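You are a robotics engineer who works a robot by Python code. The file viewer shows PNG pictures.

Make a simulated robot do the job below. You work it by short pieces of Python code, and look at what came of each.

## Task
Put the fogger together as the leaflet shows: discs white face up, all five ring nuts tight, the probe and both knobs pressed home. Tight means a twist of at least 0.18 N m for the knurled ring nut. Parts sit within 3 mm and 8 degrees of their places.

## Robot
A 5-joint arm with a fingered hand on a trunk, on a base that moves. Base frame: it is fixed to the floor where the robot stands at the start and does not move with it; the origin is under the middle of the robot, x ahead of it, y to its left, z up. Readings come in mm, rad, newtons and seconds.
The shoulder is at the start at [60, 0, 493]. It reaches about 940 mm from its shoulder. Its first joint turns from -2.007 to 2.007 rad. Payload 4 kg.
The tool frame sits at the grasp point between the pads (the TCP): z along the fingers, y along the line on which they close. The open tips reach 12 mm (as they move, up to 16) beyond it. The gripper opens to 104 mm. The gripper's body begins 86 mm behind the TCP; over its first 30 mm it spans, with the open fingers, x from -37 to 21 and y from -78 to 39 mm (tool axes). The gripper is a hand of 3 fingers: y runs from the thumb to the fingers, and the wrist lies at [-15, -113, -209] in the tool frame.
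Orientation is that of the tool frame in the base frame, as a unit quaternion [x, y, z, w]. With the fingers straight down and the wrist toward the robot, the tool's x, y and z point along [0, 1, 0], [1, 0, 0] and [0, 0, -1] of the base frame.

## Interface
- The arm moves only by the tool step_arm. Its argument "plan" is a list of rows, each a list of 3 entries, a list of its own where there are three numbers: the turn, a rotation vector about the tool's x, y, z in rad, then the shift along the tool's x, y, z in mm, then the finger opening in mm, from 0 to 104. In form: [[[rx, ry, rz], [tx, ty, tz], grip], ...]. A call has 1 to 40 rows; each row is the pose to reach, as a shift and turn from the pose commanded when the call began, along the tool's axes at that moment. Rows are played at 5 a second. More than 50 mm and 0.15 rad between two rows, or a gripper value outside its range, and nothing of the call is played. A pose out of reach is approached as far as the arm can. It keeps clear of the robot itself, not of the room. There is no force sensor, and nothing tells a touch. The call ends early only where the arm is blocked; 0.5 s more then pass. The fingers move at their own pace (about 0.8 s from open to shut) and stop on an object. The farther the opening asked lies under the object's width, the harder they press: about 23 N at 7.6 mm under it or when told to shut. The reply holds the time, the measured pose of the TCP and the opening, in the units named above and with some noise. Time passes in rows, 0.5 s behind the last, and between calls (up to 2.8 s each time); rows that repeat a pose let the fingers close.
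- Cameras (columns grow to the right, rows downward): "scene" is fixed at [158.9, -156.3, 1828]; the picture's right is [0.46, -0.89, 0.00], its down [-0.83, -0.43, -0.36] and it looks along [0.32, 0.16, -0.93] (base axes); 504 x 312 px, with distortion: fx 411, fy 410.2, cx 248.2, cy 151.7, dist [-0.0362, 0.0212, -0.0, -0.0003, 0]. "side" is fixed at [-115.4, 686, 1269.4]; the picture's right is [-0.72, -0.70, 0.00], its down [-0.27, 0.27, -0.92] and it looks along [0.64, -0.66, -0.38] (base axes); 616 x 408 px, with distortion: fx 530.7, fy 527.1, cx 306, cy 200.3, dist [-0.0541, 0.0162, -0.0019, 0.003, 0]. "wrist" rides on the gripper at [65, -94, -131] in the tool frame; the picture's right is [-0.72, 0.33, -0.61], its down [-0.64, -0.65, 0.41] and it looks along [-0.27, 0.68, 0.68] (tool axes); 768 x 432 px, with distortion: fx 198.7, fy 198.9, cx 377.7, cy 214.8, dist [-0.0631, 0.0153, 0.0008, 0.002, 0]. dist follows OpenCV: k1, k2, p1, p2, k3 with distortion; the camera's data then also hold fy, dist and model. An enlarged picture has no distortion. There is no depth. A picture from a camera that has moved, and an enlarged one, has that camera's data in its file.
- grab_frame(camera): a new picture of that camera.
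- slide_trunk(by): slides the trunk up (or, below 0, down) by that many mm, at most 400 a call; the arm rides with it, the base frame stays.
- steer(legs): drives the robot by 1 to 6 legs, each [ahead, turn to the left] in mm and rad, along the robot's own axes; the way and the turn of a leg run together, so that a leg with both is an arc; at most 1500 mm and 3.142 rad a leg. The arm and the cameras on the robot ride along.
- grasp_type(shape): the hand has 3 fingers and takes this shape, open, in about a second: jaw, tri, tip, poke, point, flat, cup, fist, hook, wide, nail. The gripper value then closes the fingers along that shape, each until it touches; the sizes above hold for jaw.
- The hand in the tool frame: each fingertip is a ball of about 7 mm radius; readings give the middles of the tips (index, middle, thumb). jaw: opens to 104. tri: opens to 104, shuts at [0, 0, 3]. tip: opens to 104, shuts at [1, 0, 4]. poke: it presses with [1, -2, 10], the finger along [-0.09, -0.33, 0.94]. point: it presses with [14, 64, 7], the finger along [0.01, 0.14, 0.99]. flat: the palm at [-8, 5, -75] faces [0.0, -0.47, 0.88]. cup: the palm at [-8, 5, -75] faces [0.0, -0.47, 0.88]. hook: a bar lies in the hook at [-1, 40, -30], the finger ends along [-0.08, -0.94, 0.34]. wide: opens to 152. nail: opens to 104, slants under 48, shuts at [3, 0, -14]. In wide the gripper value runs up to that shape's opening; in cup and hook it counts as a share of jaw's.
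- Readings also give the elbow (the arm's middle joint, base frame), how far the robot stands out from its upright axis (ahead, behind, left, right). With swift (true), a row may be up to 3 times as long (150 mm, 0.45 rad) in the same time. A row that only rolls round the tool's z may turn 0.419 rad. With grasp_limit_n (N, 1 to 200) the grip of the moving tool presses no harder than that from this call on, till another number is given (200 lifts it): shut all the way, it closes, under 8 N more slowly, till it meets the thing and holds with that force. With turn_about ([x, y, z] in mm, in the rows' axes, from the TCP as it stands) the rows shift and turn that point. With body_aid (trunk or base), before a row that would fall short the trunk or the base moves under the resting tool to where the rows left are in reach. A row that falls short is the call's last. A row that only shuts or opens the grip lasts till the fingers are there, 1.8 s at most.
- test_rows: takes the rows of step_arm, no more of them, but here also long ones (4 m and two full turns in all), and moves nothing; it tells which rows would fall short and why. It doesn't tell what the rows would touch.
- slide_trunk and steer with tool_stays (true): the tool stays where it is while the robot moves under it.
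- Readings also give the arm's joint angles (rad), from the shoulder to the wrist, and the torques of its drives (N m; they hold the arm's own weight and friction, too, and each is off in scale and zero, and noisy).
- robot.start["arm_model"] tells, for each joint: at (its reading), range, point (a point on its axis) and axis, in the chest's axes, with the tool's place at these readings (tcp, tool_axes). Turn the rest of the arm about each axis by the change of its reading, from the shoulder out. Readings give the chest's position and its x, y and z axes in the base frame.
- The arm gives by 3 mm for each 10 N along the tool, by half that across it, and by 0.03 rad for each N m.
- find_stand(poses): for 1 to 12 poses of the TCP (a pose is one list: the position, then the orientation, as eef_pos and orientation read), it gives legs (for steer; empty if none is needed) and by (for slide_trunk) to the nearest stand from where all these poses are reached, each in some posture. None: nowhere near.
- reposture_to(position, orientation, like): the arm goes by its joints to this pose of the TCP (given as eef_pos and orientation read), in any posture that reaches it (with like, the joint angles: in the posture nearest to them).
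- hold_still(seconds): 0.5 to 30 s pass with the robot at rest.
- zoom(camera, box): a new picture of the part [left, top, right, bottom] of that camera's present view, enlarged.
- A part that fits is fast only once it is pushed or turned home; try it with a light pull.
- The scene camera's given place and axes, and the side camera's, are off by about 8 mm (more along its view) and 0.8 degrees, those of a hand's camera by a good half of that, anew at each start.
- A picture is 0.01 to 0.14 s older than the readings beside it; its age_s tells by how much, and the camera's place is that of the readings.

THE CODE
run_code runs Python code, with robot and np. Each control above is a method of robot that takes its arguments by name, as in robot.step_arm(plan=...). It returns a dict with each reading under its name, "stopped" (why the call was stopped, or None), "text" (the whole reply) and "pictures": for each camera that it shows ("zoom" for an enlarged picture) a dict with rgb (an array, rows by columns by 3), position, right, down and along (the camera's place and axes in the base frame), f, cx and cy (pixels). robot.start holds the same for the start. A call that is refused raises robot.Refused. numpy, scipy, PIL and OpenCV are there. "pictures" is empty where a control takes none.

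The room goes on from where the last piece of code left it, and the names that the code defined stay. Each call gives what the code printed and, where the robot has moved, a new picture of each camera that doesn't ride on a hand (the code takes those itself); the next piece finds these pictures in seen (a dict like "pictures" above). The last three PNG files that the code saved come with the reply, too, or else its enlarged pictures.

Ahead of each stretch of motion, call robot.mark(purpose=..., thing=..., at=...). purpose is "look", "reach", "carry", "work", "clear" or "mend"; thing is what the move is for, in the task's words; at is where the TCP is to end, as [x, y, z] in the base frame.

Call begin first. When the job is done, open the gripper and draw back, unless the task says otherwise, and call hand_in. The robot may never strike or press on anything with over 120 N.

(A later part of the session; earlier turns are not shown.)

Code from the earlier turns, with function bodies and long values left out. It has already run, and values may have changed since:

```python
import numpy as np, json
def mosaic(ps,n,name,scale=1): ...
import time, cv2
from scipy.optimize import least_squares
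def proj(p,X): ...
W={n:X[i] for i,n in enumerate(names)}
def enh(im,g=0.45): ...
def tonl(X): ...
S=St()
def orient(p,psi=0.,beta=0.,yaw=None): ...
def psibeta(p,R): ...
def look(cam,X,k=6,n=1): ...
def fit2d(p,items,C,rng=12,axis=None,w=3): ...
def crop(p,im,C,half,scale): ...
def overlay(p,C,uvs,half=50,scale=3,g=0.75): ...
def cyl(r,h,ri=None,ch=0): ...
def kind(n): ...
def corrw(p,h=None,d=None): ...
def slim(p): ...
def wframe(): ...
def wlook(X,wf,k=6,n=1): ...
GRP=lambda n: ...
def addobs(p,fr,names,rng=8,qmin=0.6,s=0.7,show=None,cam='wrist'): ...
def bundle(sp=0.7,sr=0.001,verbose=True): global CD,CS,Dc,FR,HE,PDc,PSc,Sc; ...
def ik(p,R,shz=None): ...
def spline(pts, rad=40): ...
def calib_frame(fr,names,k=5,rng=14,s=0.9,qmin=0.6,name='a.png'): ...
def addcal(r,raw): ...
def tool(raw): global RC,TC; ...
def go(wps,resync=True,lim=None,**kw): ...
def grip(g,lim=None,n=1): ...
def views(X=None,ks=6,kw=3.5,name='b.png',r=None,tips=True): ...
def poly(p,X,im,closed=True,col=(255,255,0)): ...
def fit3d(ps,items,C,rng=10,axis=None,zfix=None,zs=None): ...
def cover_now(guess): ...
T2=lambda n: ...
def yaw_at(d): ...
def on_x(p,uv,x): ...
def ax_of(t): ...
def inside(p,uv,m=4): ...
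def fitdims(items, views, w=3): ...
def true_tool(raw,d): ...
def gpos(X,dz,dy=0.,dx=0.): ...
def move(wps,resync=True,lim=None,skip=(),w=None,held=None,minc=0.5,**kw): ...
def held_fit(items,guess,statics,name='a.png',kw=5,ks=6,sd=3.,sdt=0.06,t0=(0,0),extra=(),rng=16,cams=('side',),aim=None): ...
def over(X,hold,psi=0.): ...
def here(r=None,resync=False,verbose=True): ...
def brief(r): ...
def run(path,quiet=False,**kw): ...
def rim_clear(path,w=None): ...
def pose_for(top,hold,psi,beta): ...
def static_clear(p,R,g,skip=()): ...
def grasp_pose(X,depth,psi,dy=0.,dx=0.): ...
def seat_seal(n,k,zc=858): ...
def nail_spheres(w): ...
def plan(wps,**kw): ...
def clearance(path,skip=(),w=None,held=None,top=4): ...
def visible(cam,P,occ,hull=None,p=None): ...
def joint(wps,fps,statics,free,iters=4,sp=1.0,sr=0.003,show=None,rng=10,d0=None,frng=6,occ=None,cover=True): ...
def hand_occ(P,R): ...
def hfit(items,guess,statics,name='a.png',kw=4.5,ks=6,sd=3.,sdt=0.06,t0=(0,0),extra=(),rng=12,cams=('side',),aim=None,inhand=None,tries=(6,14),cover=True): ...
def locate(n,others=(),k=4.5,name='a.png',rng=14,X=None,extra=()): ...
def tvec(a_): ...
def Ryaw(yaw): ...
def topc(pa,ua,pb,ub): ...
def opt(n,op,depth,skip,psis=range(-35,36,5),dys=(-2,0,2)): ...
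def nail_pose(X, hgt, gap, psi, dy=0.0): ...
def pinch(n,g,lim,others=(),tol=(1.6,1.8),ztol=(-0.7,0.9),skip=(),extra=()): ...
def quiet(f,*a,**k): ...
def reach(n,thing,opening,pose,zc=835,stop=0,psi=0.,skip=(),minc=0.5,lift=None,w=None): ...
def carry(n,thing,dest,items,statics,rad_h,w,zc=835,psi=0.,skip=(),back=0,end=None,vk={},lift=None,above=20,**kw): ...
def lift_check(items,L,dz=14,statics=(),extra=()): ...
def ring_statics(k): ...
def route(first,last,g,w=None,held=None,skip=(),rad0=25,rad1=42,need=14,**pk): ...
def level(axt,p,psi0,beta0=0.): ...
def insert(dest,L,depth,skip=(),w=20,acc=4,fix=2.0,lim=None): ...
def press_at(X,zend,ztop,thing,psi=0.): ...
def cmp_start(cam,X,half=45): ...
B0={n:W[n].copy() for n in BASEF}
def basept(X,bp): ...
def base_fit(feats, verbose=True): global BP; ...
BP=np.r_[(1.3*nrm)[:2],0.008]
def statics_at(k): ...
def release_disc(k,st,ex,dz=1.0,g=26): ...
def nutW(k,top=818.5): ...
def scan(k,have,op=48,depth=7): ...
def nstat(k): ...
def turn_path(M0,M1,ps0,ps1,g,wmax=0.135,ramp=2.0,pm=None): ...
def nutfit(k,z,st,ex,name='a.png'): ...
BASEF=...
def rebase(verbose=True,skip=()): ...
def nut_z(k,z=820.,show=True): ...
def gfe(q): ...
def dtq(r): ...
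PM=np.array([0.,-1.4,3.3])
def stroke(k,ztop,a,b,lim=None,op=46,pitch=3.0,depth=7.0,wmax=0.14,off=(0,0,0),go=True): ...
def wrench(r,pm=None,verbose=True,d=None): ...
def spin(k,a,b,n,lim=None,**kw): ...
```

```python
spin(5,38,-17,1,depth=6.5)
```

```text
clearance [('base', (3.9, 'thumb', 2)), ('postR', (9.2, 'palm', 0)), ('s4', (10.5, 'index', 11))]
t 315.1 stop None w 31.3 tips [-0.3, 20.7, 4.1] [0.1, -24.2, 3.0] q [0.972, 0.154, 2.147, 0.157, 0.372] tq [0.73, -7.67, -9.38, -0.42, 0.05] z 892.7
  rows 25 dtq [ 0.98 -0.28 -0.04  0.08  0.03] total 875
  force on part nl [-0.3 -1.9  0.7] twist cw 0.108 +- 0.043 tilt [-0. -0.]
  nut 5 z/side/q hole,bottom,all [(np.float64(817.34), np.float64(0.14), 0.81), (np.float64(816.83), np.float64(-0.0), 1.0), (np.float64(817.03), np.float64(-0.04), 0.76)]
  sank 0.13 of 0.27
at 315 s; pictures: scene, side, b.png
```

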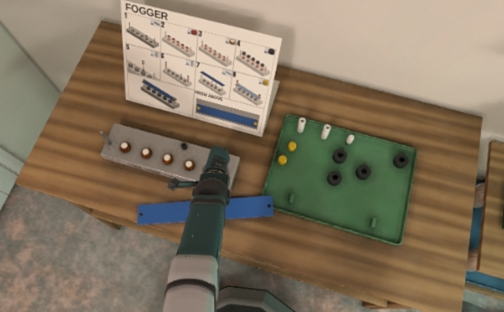

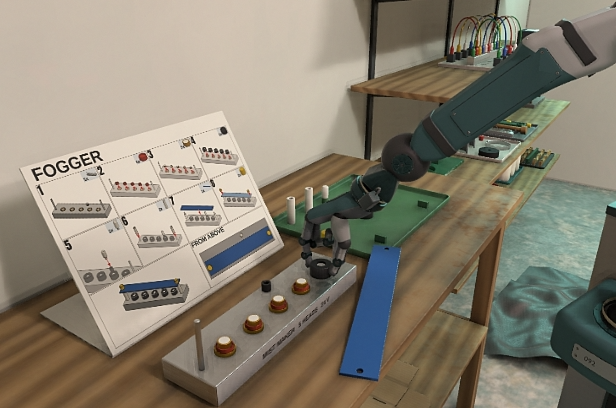

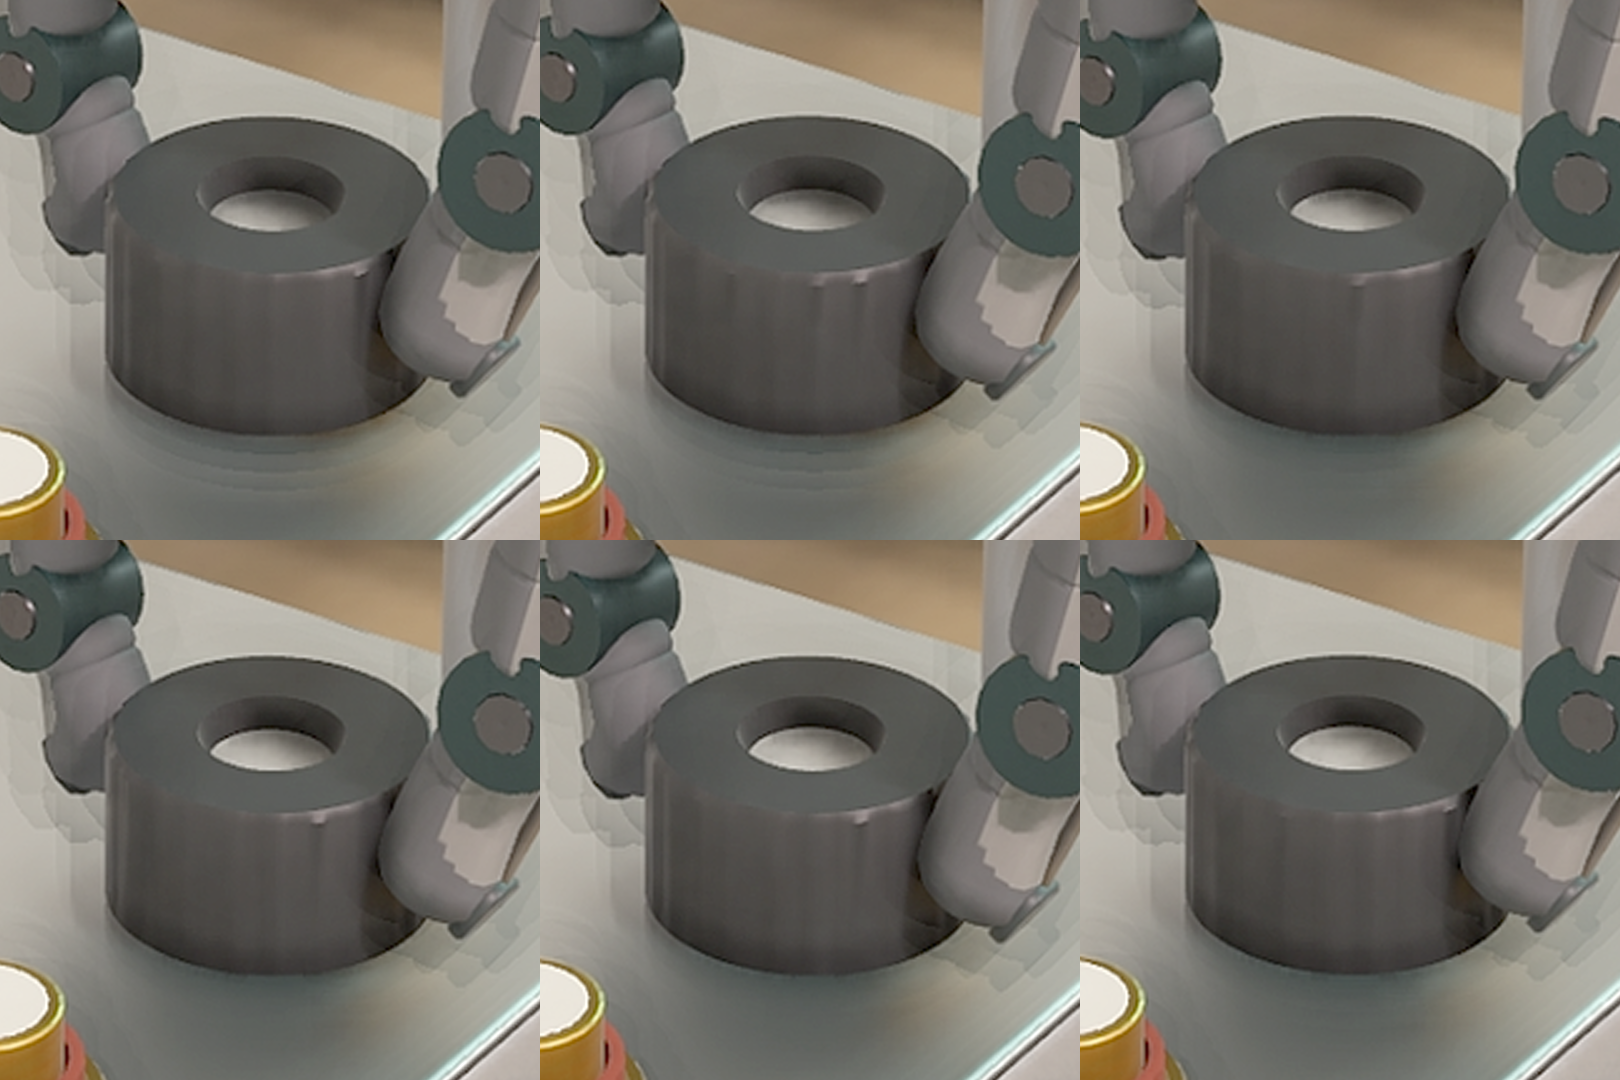

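```python
W['n5']=np.r_[W['ring5'][:2],817.2];B0['n5']=least_squares(lambda v:basept(v,BP)-W['n5'],W['n5']).x;BASEF=list(BASEF)+['n5']
rebase()
def unroll(k,z,p=None):
    X=np.r_[W['ring%d'%k][:2],z];p=p or look('side',X,6,6);v=p['position']-X;a0=np.arctan2(v[1],v[0]);an=np.radians(np.arange(-80,80,0.25));zz=np.arange(1,-20,-0.1)
    A,Z=np.meshgrid(an+a0,zz);Pn=X+np.c_[18.7*np.cos(A.ravel()),18.7*np.sin(A.ravel()),Z.ravel()];uv=proj(p,Pn).reshape(A.shape+(2,)).astype(np.float32)
    im=cv2.remap(p['rgb'].astype(np.float32),uv[...,0],uv[...,1],cv2.INTER_CUBIC);return np.clip((im-15)*5,0,255).astype(np.uint8)
UN=[unroll(5,817.2)]
def regrip(k,ztop,a,lim,op=46,depth=7.0):
    a=np.radians(a);ps0=psibeta(S.P,S.R)[0];M=np.r_[W['ring%d'%k][:2],ztop-depth];Mn=S.P+S.R@PM
    back=turn_path(Mn,M,ps0,a,op,wmax=0.145,ramp=1.5);path=[(S.P.copy(),S.R.copy(),op)]+back+[(back[-1][0],back[-1][1],0)]
    robot.mark(purpose='work',thing='ring nut',at=path[-1][0].tolist())
    r=run(path,grasp_limit_n=lim);S.psi=a;print('  dtq',dtq(r).round(2));wrench(r);return r
def twist(k,d,n=2):
    M=S.P+S.R@PM;a=S.psi;b=a-np.radians(d);path=[]
    for i in range(1,n+1):
        ps=a+(b-a)*i/n;p=pose_for(M,PM,ps,0);path.append((p,orient(p,ps),0))
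    r=run(path);S.psi=b;print('  psi',np.degrees(b).round(1),'dtq',dtq(r).round(2));return r,wrench(r)
r=regrip(5,817.2,12,15);UN.append(unroll(5,817.2))
r,x=twist(5,5);UN.append(unroll(5,817.2));rebase();nut_z(5,817.2)
mosaic(UN,1,'b.png',1.5)
```

```text
base shift nl [1.24 0.11] yaw deg 0.54 change [-0.01  0.04] -0.018 17 rms 0.98
t 319.7 stop None w 30.3 tips [1.0, 21.4, 3.5] [0.1, -24.2, 3.0] q [0.929, 0.173, 2.091, 0.218, -0.265] tq [-1.12, -7.78, -9.63, -0.48, 0.05] z 892.7
  dtq [-0.87 -0.08 -0.12 -0.01  0.02]
  force on part nl [-0.5  1.5  0.2] twist cw -0.060 +- 0.037 tilt [ 0. -0.]
t 320.5 stop None w 29.7 tips [1.0, 21.4, 3.5] [-1.4, -24.7, 3.5] q [0.935, 0.175, 2.087, 0.229, -0.152] tq [-1.37, -7.92, -8.97, -0.4, 0.13] z 892.7
  psi 7.0 dtq [-1.12 -0.19  0.53  0.07  0.1 ]
  force on part nl [-1.3  2.   0.2] twist cw 0.014 +- 0.035 tilt [-0.    0.02]
base shift nl [1.25 0.11] yaw deg 0.558 change [ 0.01 -0.01] 0.018 18 rms 0.95
  nut 5 z/side/q hole,bottom,all [(np.float64(817.34), np.float64(0.21), 0.88), (np.float64(816.84), np.float64(0.04), 1.0), (np.float64(817.0), np.float64(-0.01), 0.74)]
at 320 s; pictures: scene, side, b.png
```

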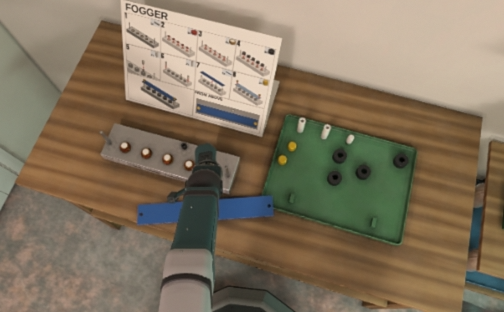

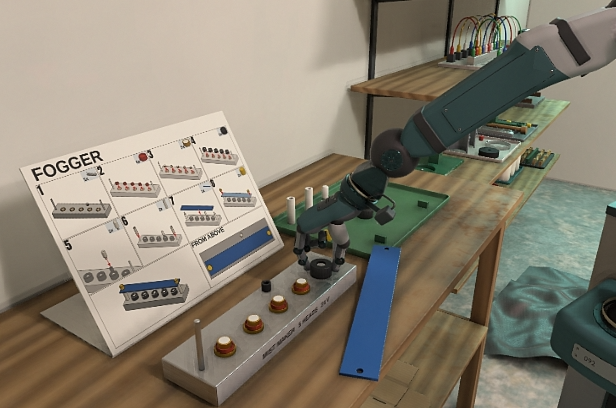

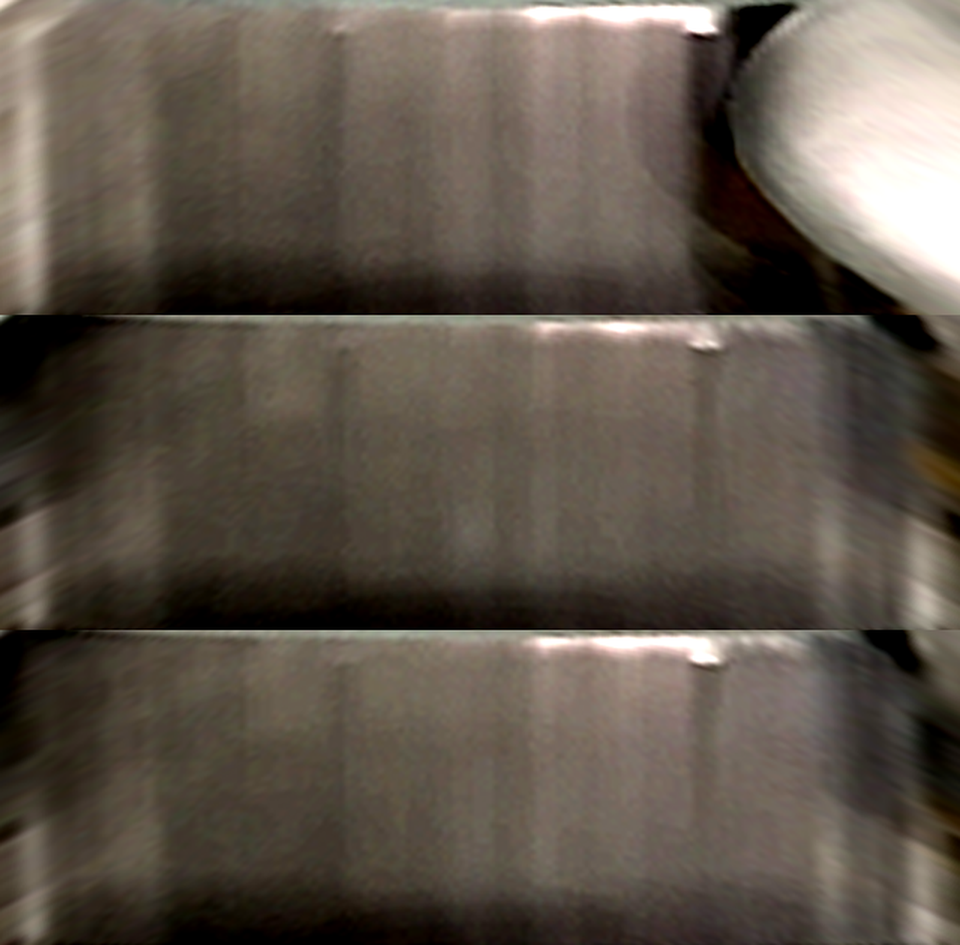

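```python
r,x=twist(5,7);UN.append(unroll(5,817.2));rebase();nut_z(5,817.2)
mosaic(UN[-3:],1,'b.png',1.5)
```

```text
t 321.2 stop None w 29.7 tips [1.0, 21.4, 3.5] [-2.9, -25.6, 2.1] q [0.946, 0.176, 2.086, 0.236, 0.0] tq [-1.74, -7.58, -9.69, -0.37, 0.19] z 892.7
  psi 0.0 dtq [-1.49  0.15 -0.19  0.1   0.16]
  force on part nl [-1.1  2.9 -0. ] twist cw 0.059 +- 0.035 tilt [ 0.   -0.02]
base shift nl [1.24 0.11] yaw deg 0.548 change [-0.  0.] -0.011 18 rms 0.96
  nut 5 z/side/q hole,bottom,all [(np.float64(817.27), np.float64(0.24), 0.92), (np.float64(816.86), np.float64(0.02), 1.0), (np.float64(817.01), np.float64(0.01), 0.75)]
at 321 s; pictures: scene, side, b.png
```

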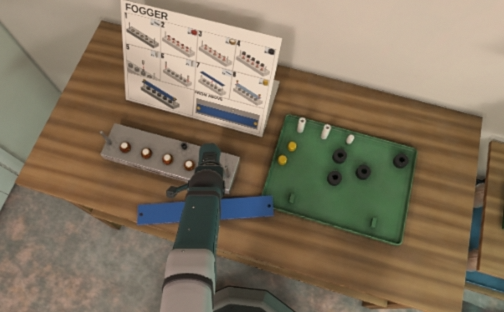

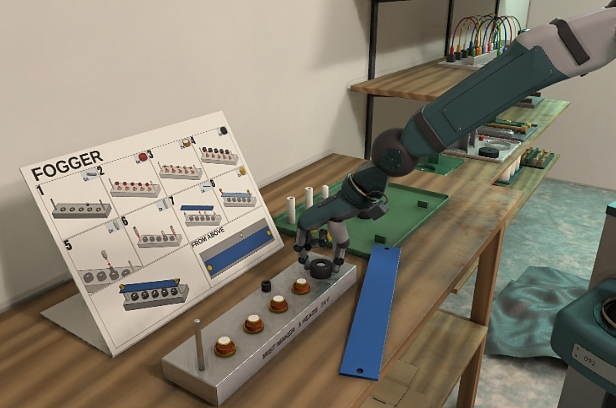

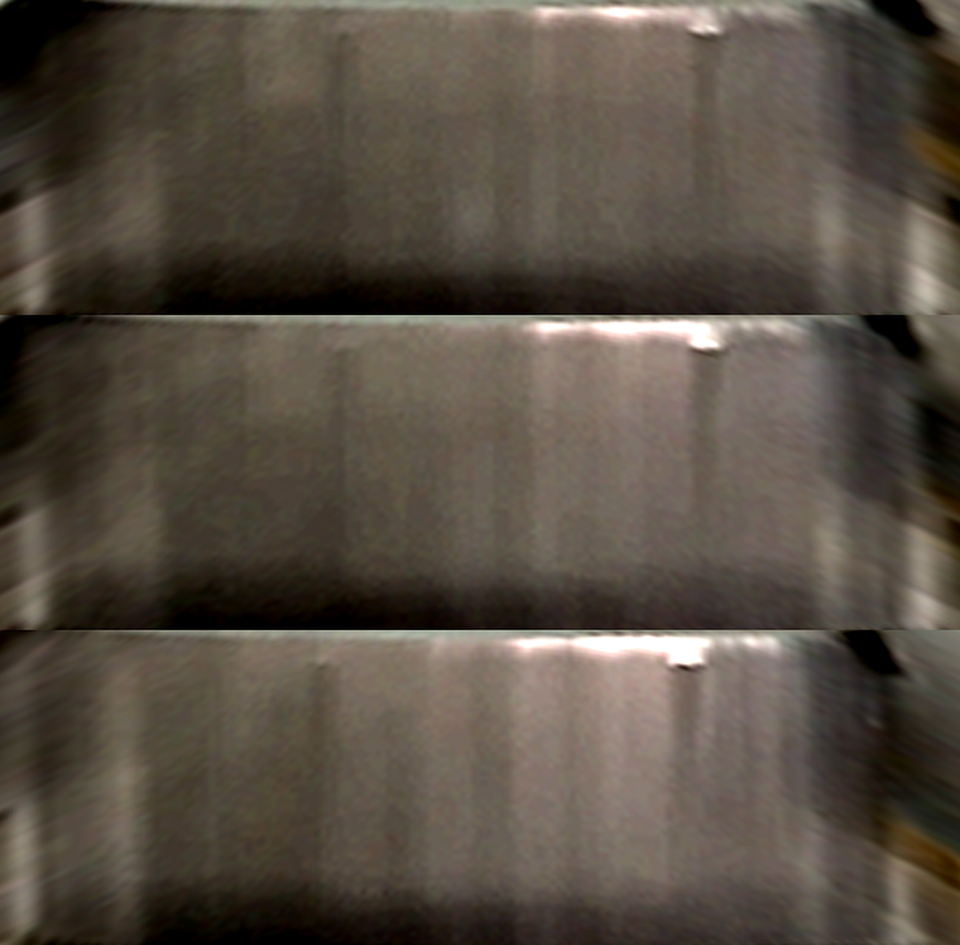

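```python
r,x=twist(5,8);UN.append(unroll(5,817.2));rebase();nut_z(5,817.2)
mosaic(UN[-3:],1,'b.png',1.5)
```

```text
t 322.1 stop None w 29.0 tips [-0.9, 20.7, 4.7] [-2.9, -25.6, 2.1] q [0.958, 0.171, 2.101, 0.22, 0.175] tq [-1.23, -7.97, -9.52, -0.55, 0.24] z 892.7
  psi -8.0 dtq [-0.98 -0.32 -0.07 -0.07  0.21]
  force on part nl [-0.6  2.2  0.5] twist cw 0.161 +- 0.037 tilt [0.   0.01]
base shift nl [1.22 0.13] yaw deg 0.541 change [-0.03  0.02] -0.007 18 rms 0.95
  nut 5 z/side/q hole,bottom,all [(np.float64(817.3), np.float64(0.16), 0.94), (np.float64(816.88), np.float64(-0.0), 1.0), (np.float64(817.01), np.float64(-0.08), 0.78)]
at 322 s; pictures: scene, side, b.png
```

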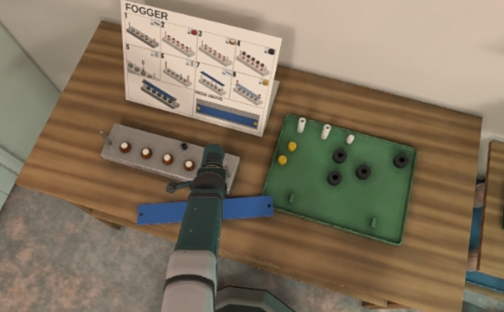

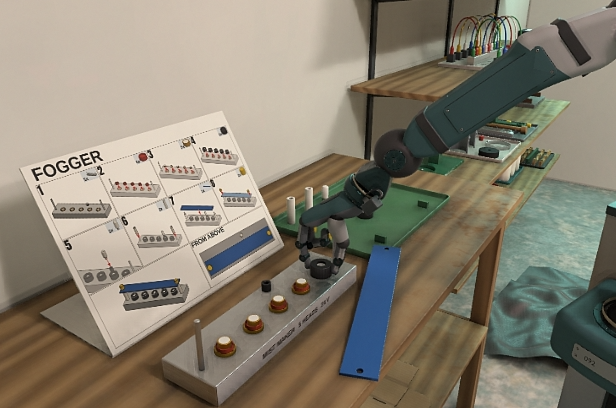

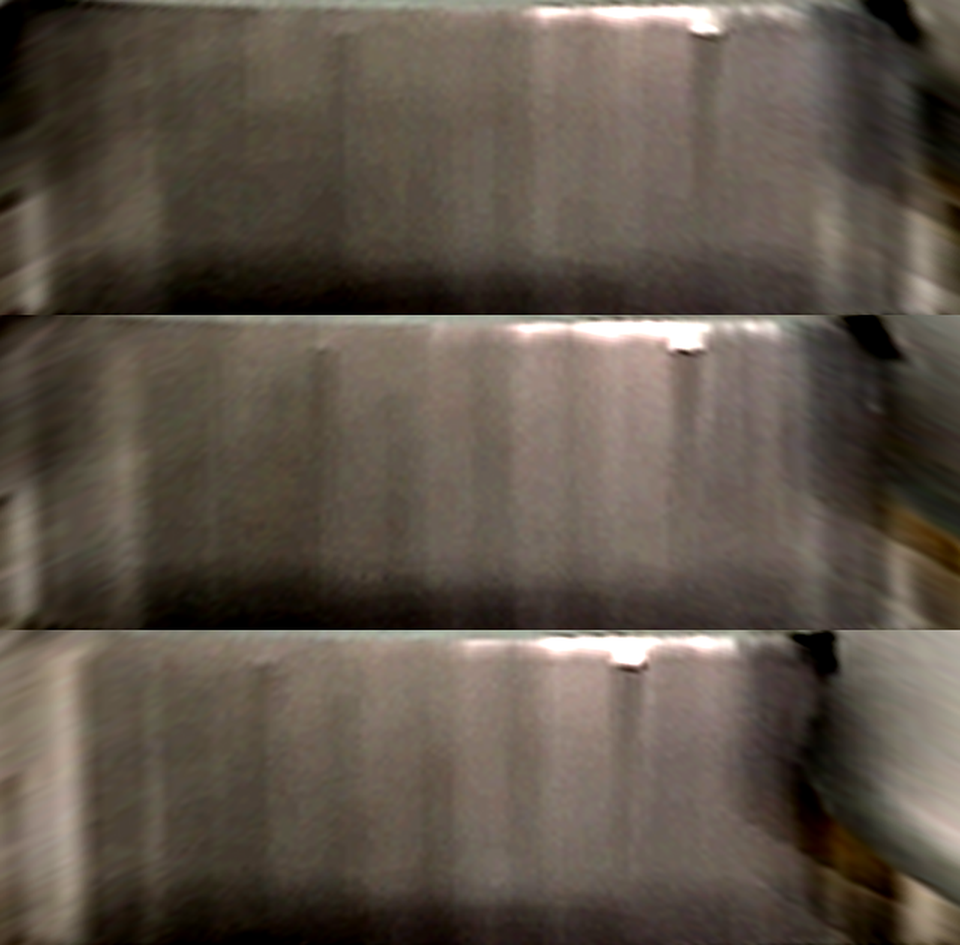

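```python
r,x=twist(5,9);UN.append(unroll(5,817.2));rebase();nut_z(5,817.2)
mosaic(UN[-3:],1,'b.png',1.5)
```

```text
t 322.9 stop None w 28.1 tips [-0.9, 20.7, 4.7] [-3.0, -24.2, 3.2] q [0.969, 0.157, 2.14, 0.169, 0.365] tq [-1.45, -7.25, -10.0, -0.53, 0.26] z 892.7
  psi -17.0 dtq [-1.2   0.18 -0.65 -0.04  0.24]
  force on part nl [-0.2  2.8 -0.1] twist cw 0.177 +- 0.043 tilt [-0.   -0.03]
base shift nl [1.24 0.1 ] yaw deg 0.549 change [ 0.03 -0.02] 0.009 17 rms 0.98
  nut 5 z/side/q hole,bottom,all [(np.float64(817.26), np.float64(0.15), 0.94), (np.float64(816.86), np.float64(0.02), 0.96), (np.float64(816.99), np.float64(-0.03), 0.79)]
at 323 s; pictures: scene, side, b.png
```

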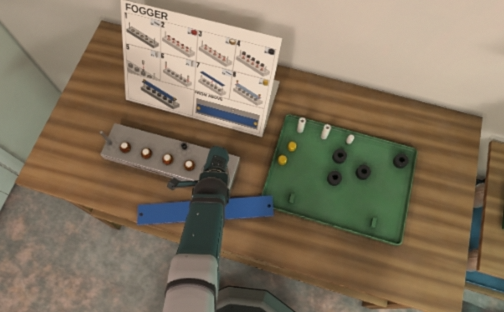

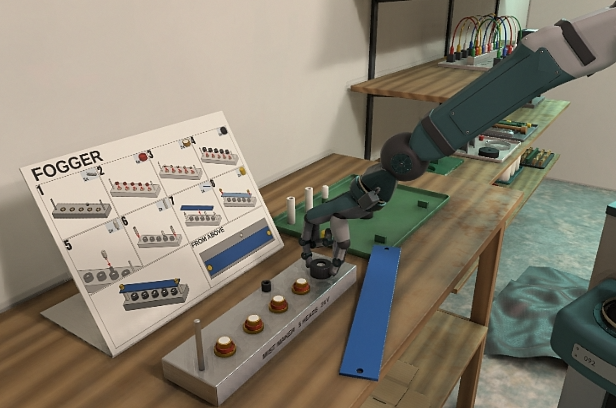

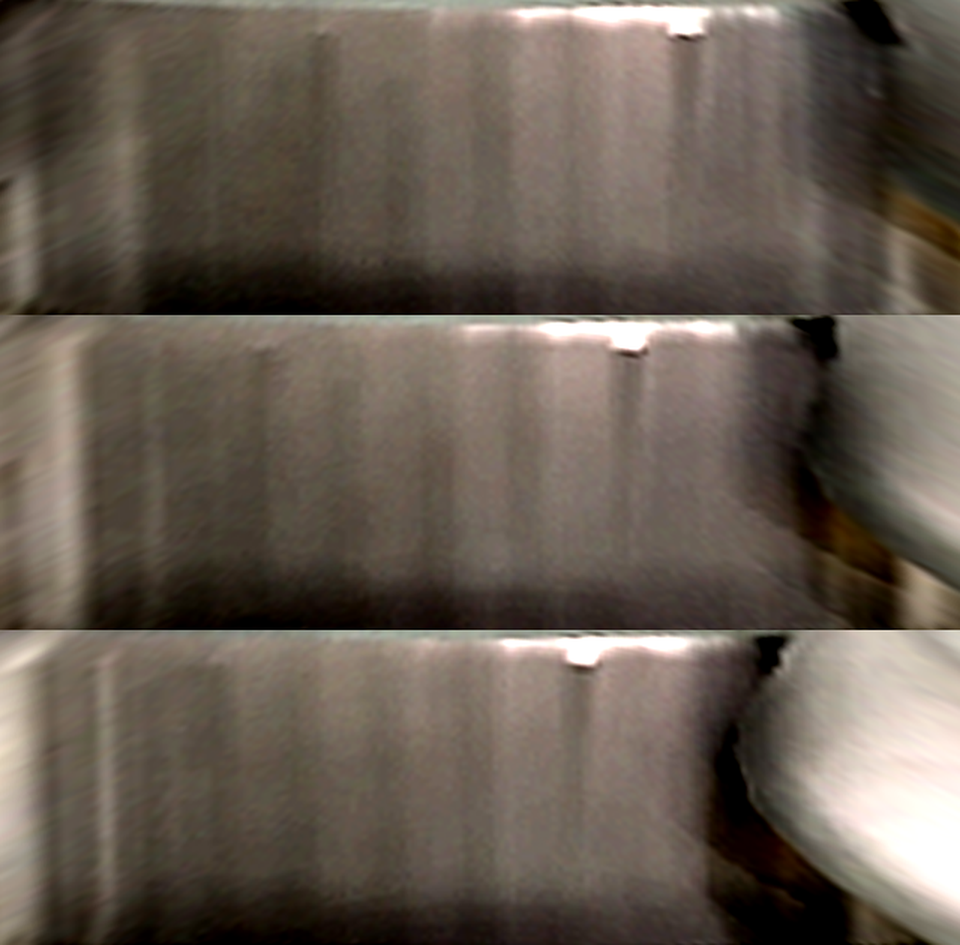

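```python
r=regrip(5,817.1,24,200,depth=7.5);UN.append(unroll(5,817.2))
r,x=twist(5,16,3);UN.append(unroll(5,817.2));rebase()
mosaic(UN[-3:],1,'b.png',1.5)
```

```text
t 327.2 stop None w 31.6 tips [13.0, 17.6, 3.8] [-3.0, -26.8, 3.3] q [0.906, 0.159, 2.136, 0.122, -0.532] tq [-4.96, -6.73, -4.9, 0.71, 0.15] z 892.7
  dtq [-4.71  0.76  4.53  1.2   0.12]
  force on part nl [-8.2  6.3 -1.5] twist cw -0.390 +- 0.046 tilt [-0.    0.09]
t 328.2 stop None w 25.1 tips [0.3, 17.8, 3.5] [-1.7, -25.7, 2.3] q [0.929, 0.178, 2.084, 0.232, -0.175] tq [-0.29, -8.36, -11.98, -0.91, 0.29] z 892.7
  psi 8.0 dtq [-0.04 -0.6  -2.48 -0.44  0.26]
  force on part nl [1.5 1.2 1.7] twist cw 0.274 +- 0.036 tilt [ 0.   -0.07]
base shift nl [0.43 1.04] yaw deg -0.178 change [-0.81  0.94] -0.727 18 rms 1.07
at 328 s; pictures: scene, side, b.png
```

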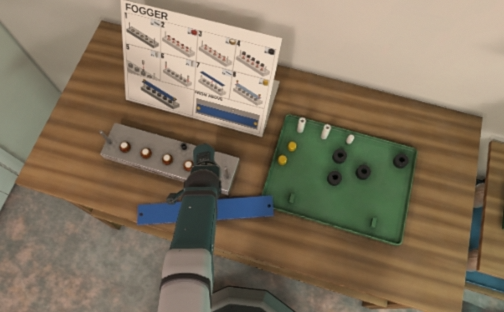

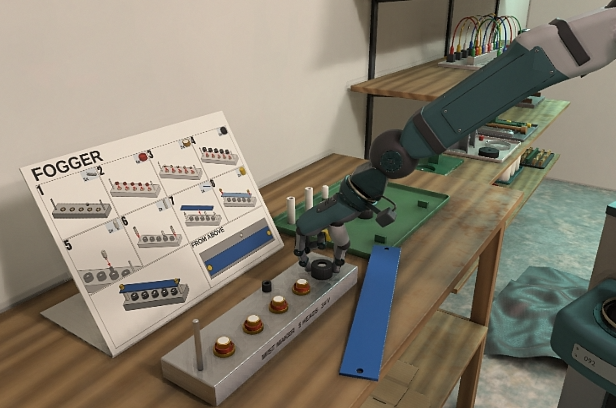

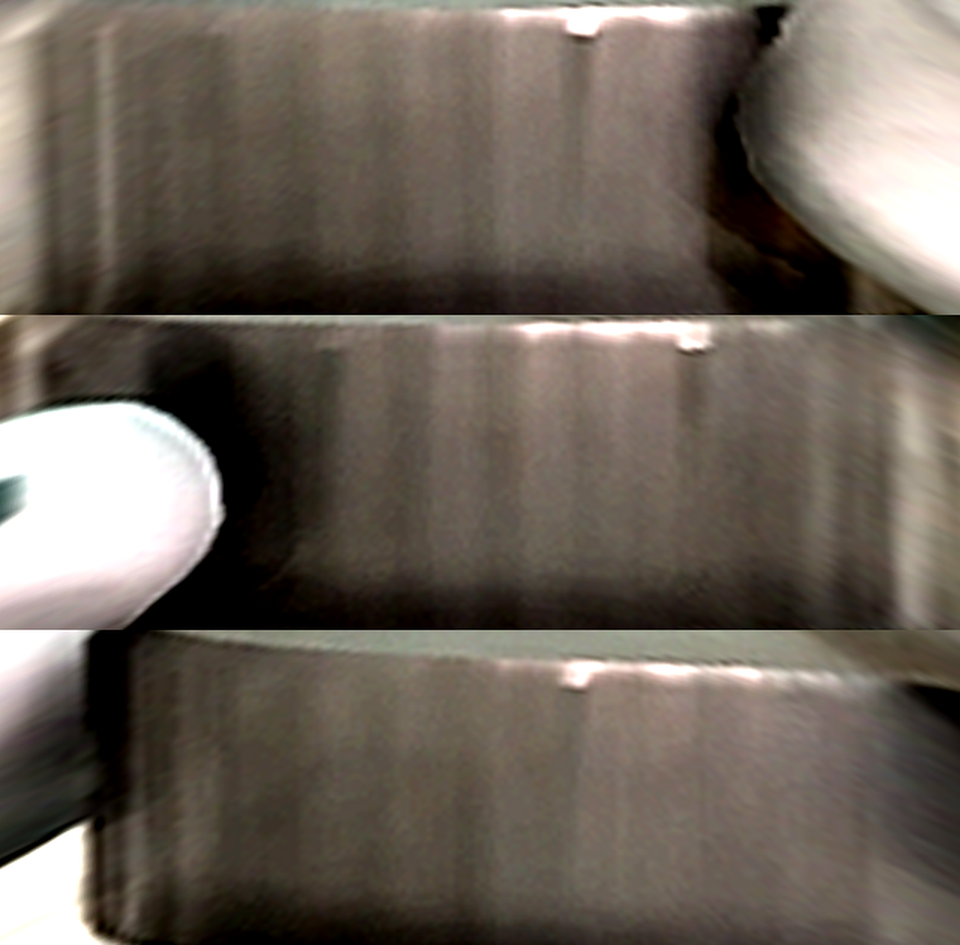

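```python
UN.append(unroll(5,817.2));nut_z(5,817.2)
print(tonl(W['ring5']),S.R.T@(np.r_[W['ring5'][:2],809.6]-S.P))
wf=wframe();a=wlook(W['n5']-[0,0,8],wf,4,2)['rgb'];b=look('scene',W['n5'],6,2)['rgb']
mosaic([UN[-4],UN[-1],enh(a,.7),S.zim],2,'b.png',1.0)
```

```text
nut 5 z/side/q hole,bottom,all [(np.float64(817.31), np.float64(0.16), 0.79), (np.float64(816.84), np.float64(0.05), 1.0), (np.float64(816.97), np.float64(0.06), 0.77)]
[429.62  22.29 802.97] [ 1.85 -3.16  3.1 ]
at 328 s; pictures: b.png
```

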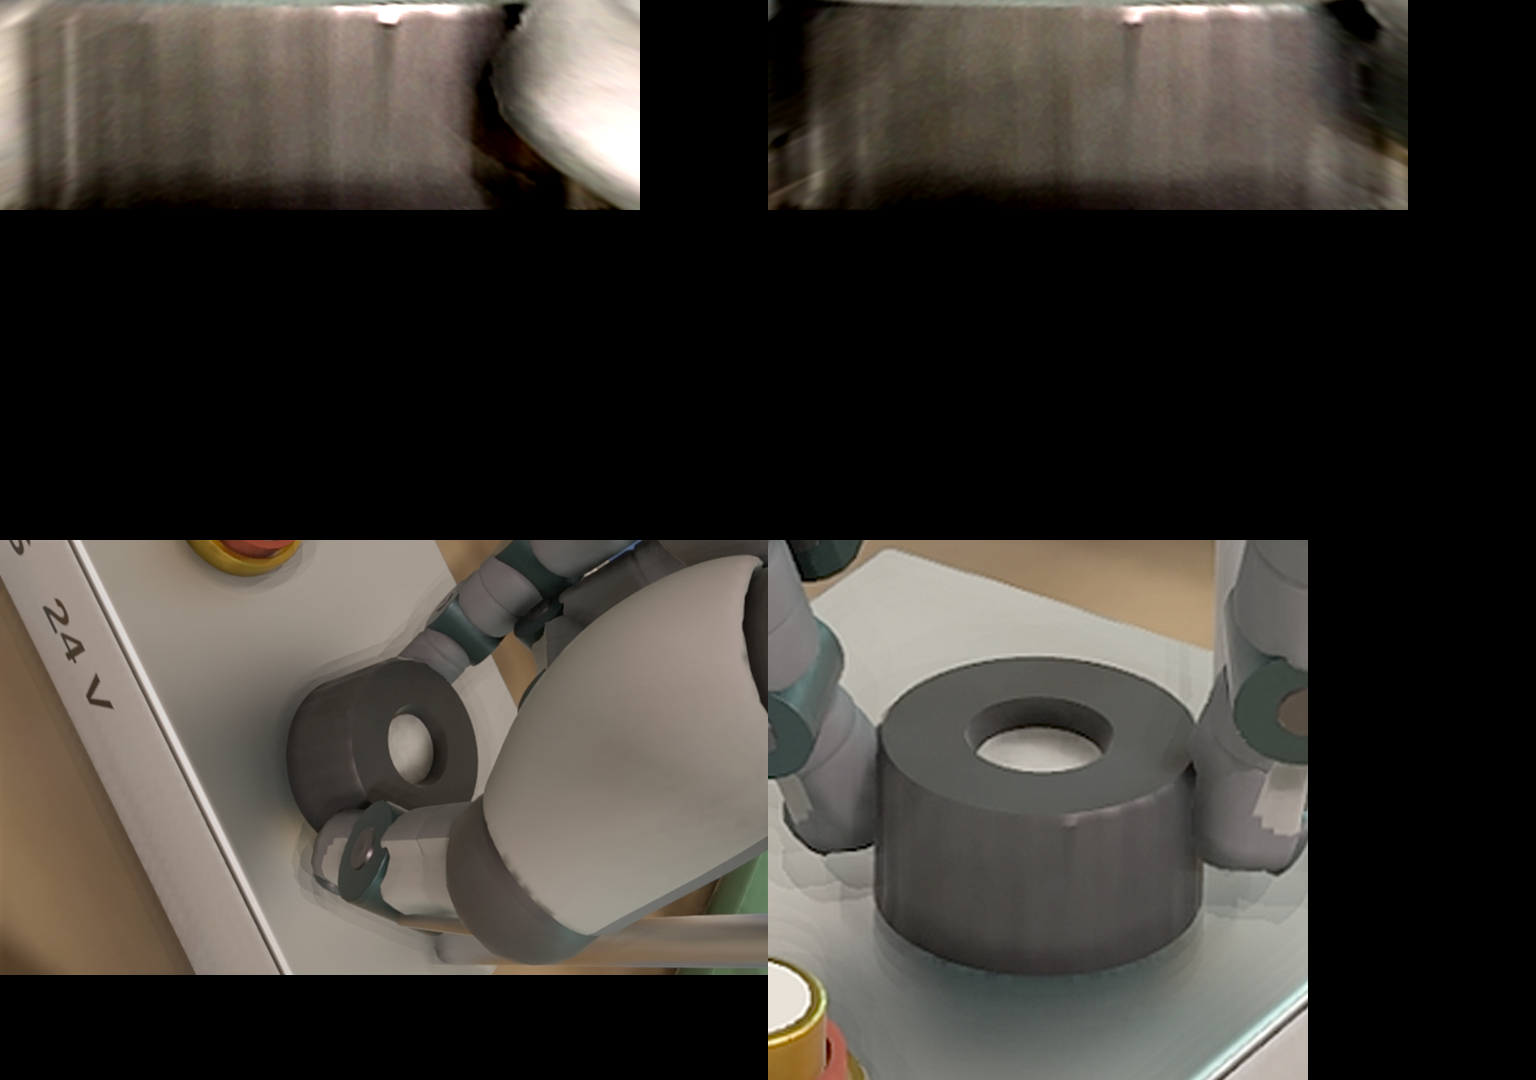

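```python
PM0=PM.copy();PM=np.array([1.85,-3.16,3.1])
r,x=twist(5,12,3);rebase();UN.append(unroll(5,817.2));nut_z(5,817.2)
mosaic(UN[-2:],1,'b.png',1.5)
```

```text
t 329.2 stop None w 26.9 tips [3.8, 18.6, 4.1] [-1.0, -26.0, 2.8] q [0.949, 0.173, 2.1, 0.222, 0.082] tq [-1.14, -9.12, -12.1, -1.13, 0.37] z 892.7
  psi -4.0 dtq [-0.89 -1.45 -2.66 -0.66  0.34]
  force on part nl [1.1 2.7 3.1] twist cw 0.232 +- 0.036 tilt [-0.   -0.04]
base shift nl [0.93 1.83] yaw deg -0.771 change [0.5  0.78] -0.593 18 rms 1.04
  nut 5 z/side/q hole,bottom,all [(np.float64(817.21), np.float64(0.22), 0.92), (np.float64(816.86), np.float64(-0.02), 1.0), (np.float64(816.96), np.float64(-0.05), 0.79)]
at 329 s; pictures: scene, side, b.png
```

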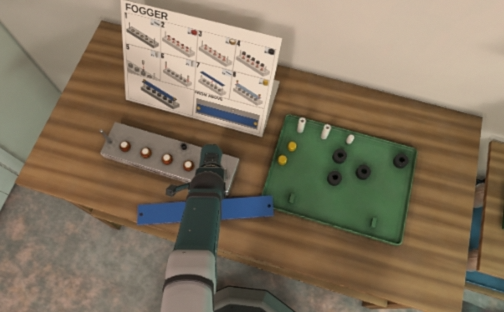

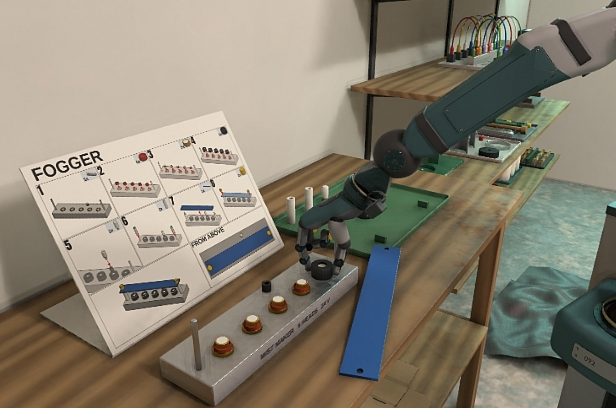

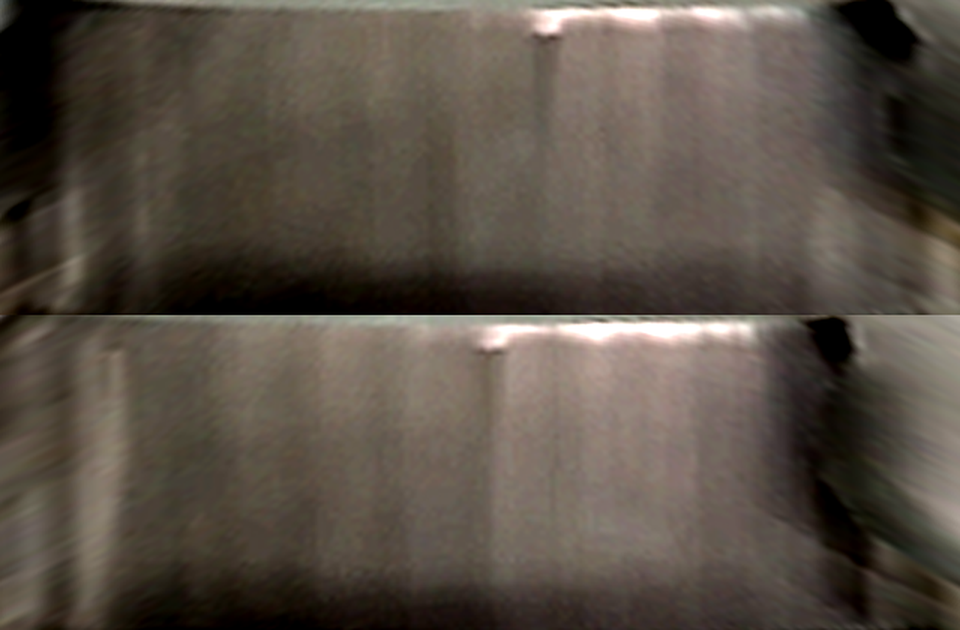

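```python
def twist(k,d,n=2,dz=0.,dxy=(0,0,0)):
    M=S.P+S.R@PM;a=S.psi;b=a-np.radians(d);path=[]
    for i in range(1,n+1):
        ps=a+(b-a)*i/n;p=pose_for(M+min(1,2*i/n)*(np.array([0,0,dz])+dxy),PM,ps,0);path.append((p,orient(p,ps),0))
    r=run(path);S.psi=b;print('  psi',np.degrees(b).round(1),'dtq',dtq(r).round(2));return r,wrench(r)
r,x=twist(5,11,3,dz=-1.2);rebase();UN.append(unroll(5,817.2));nut_z(5,817.2)
mosaic(UN[-3:],1,'b.png',1.5)
```

```text
t 330.3 stop None w 26.9 tips [4.1, 19.0, 3.9] [0.0, -25.8, 2.1] q [0.965, 0.159, 2.138, 0.176, 0.321] tq [-1.06, -7.59, -10.09, -0.86, 0.37] z 892.7
  psi -15.0 dtq [-0.81 -0.14 -0.74 -0.37  0.35]
  force on part nl [ 1.2  2.7 -0. ] twist cw 0.295 +- 0.042 tilt [ 0. -0.]
base shift nl [1.65 2.69] yaw deg -1.546 change [0.72 0.87] -0.775 16 rms 1.0
  nut 5 z/side/q hole,bottom,all [(np.float64(817.14), np.float64(0.22), 0.92), (np.float64(816.83), np.float64(-0.03), 0.92), (np.float64(816.92), np.float64(-0.03), 0.75)]
at 330 s; pictures: scene, side, b.png
```

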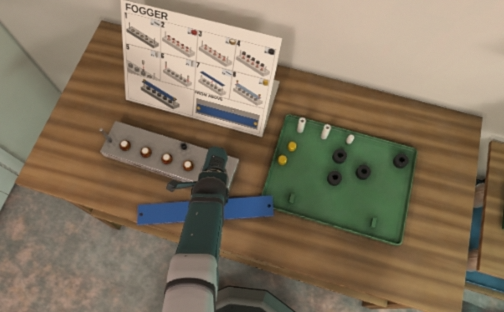

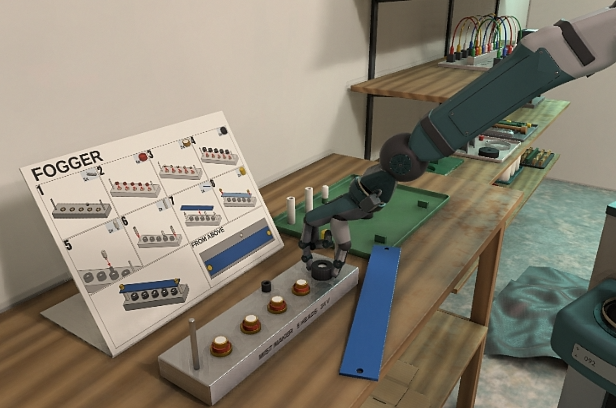

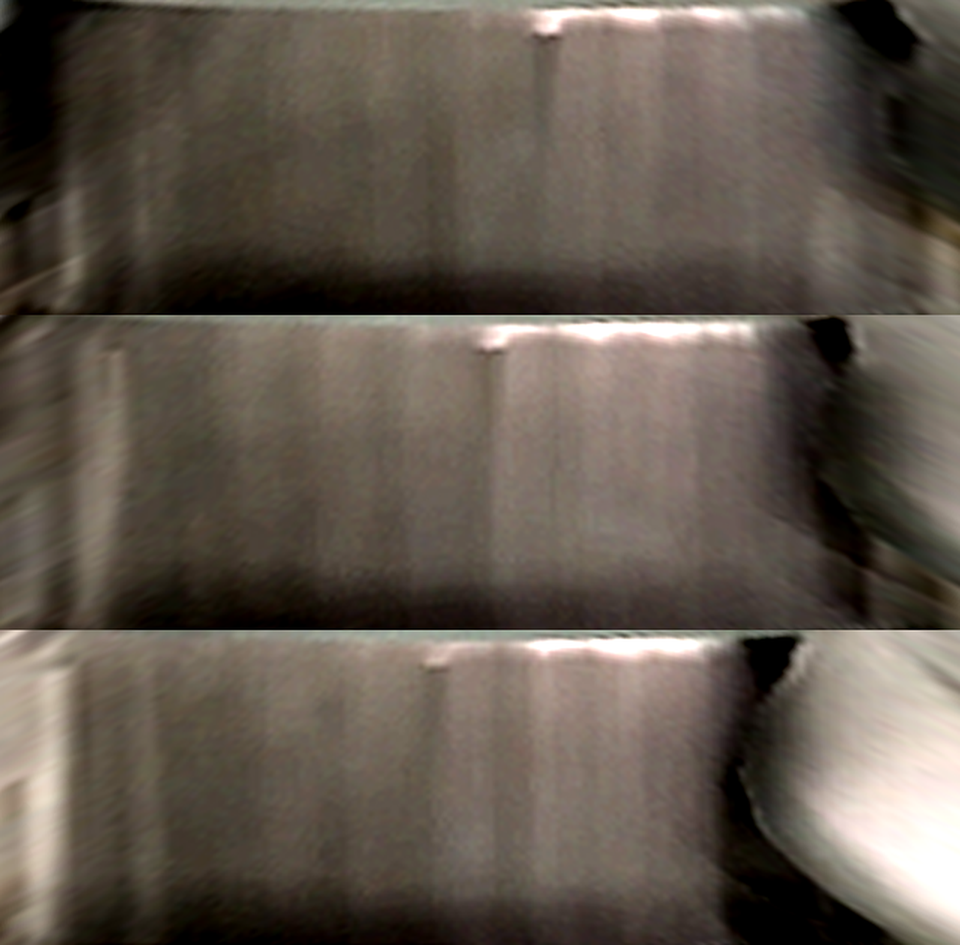

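```python
PM=PM0.copy()
TIGHT={5:0.30}
robot.mark(purpose='clear',thing='ring nut',at=S.P.tolist())
r=grip(50);UN.append(unroll(5,817.2));rebase()
ps=np.radians(35)
r=reach('nut2','ring nut',50,grasp_pose(W['nut2'],7,ps,dy=1.0),zc=845,stop=20,psi=ps,skip=('s5','d5','ring5','n5'))
P,R=locate('nut2',['nut3','nut4','knob2','knob1'],extra=[W['knob2']])
mosaic(UN[-2:]+[unroll(5,817.2)],1,'b.png',1.0)
```

```text
t 331.6 stop None w 50.8 tips [0.7, 32.5, 4.0] [-0.2, -33.5, 3.8] q [0.972, 0.161, 2.138, 0.175, 0.326] tq [-0.27, -7.69, -9.3, -0.49, 0.02] z 892.7
  read nl [433.18  19.03 811.02] dP(nl) [ 0.41 -0.82 -0.04] dR(nl mrad) [-3.64  3.92 -0.7 ]
base shift nl [2.11 2.99] yaw deg -1.786 change [0.46 0.3 ] -0.24 17 rms 0.97
  at grasp ('nut3', 10.8, 'index', np.float64(65.5)) via [array([520.,   0., 845.])]
  clearance [('base', (2.8, 'thumb', 0)), ('postR', (10.8, 'palm', 0)), ('nut3', (15.6, 'index', 13)), ('cover4', (47.3, 'thumb', 0))]
t 334.8 stop None w 50.8 tips [0.7, 32.5, 4.0] [-0.2, -33.5, 3.8] q [1.487, 0.351, 1.96, 0.014, -0.799] tq [-0.54, -9.87, -9.24, -0.56, 0.05] z 892.7
  read nl [ 515.7  -297.48  800.64] dP(nl) [ 1.08 -0.15 -0.38] dR(nl mrad) [ 2.71  7.28 -2.08]
  seen: tool-cmd [ 0.02  0.7  -1.05] nut2 in tool [ 5.94 -1.19 15.04] [0.71, 0.98, 1.0, 0.78, 0.76]
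at 335 s; pictures: scene, side, a.png, b.png
```

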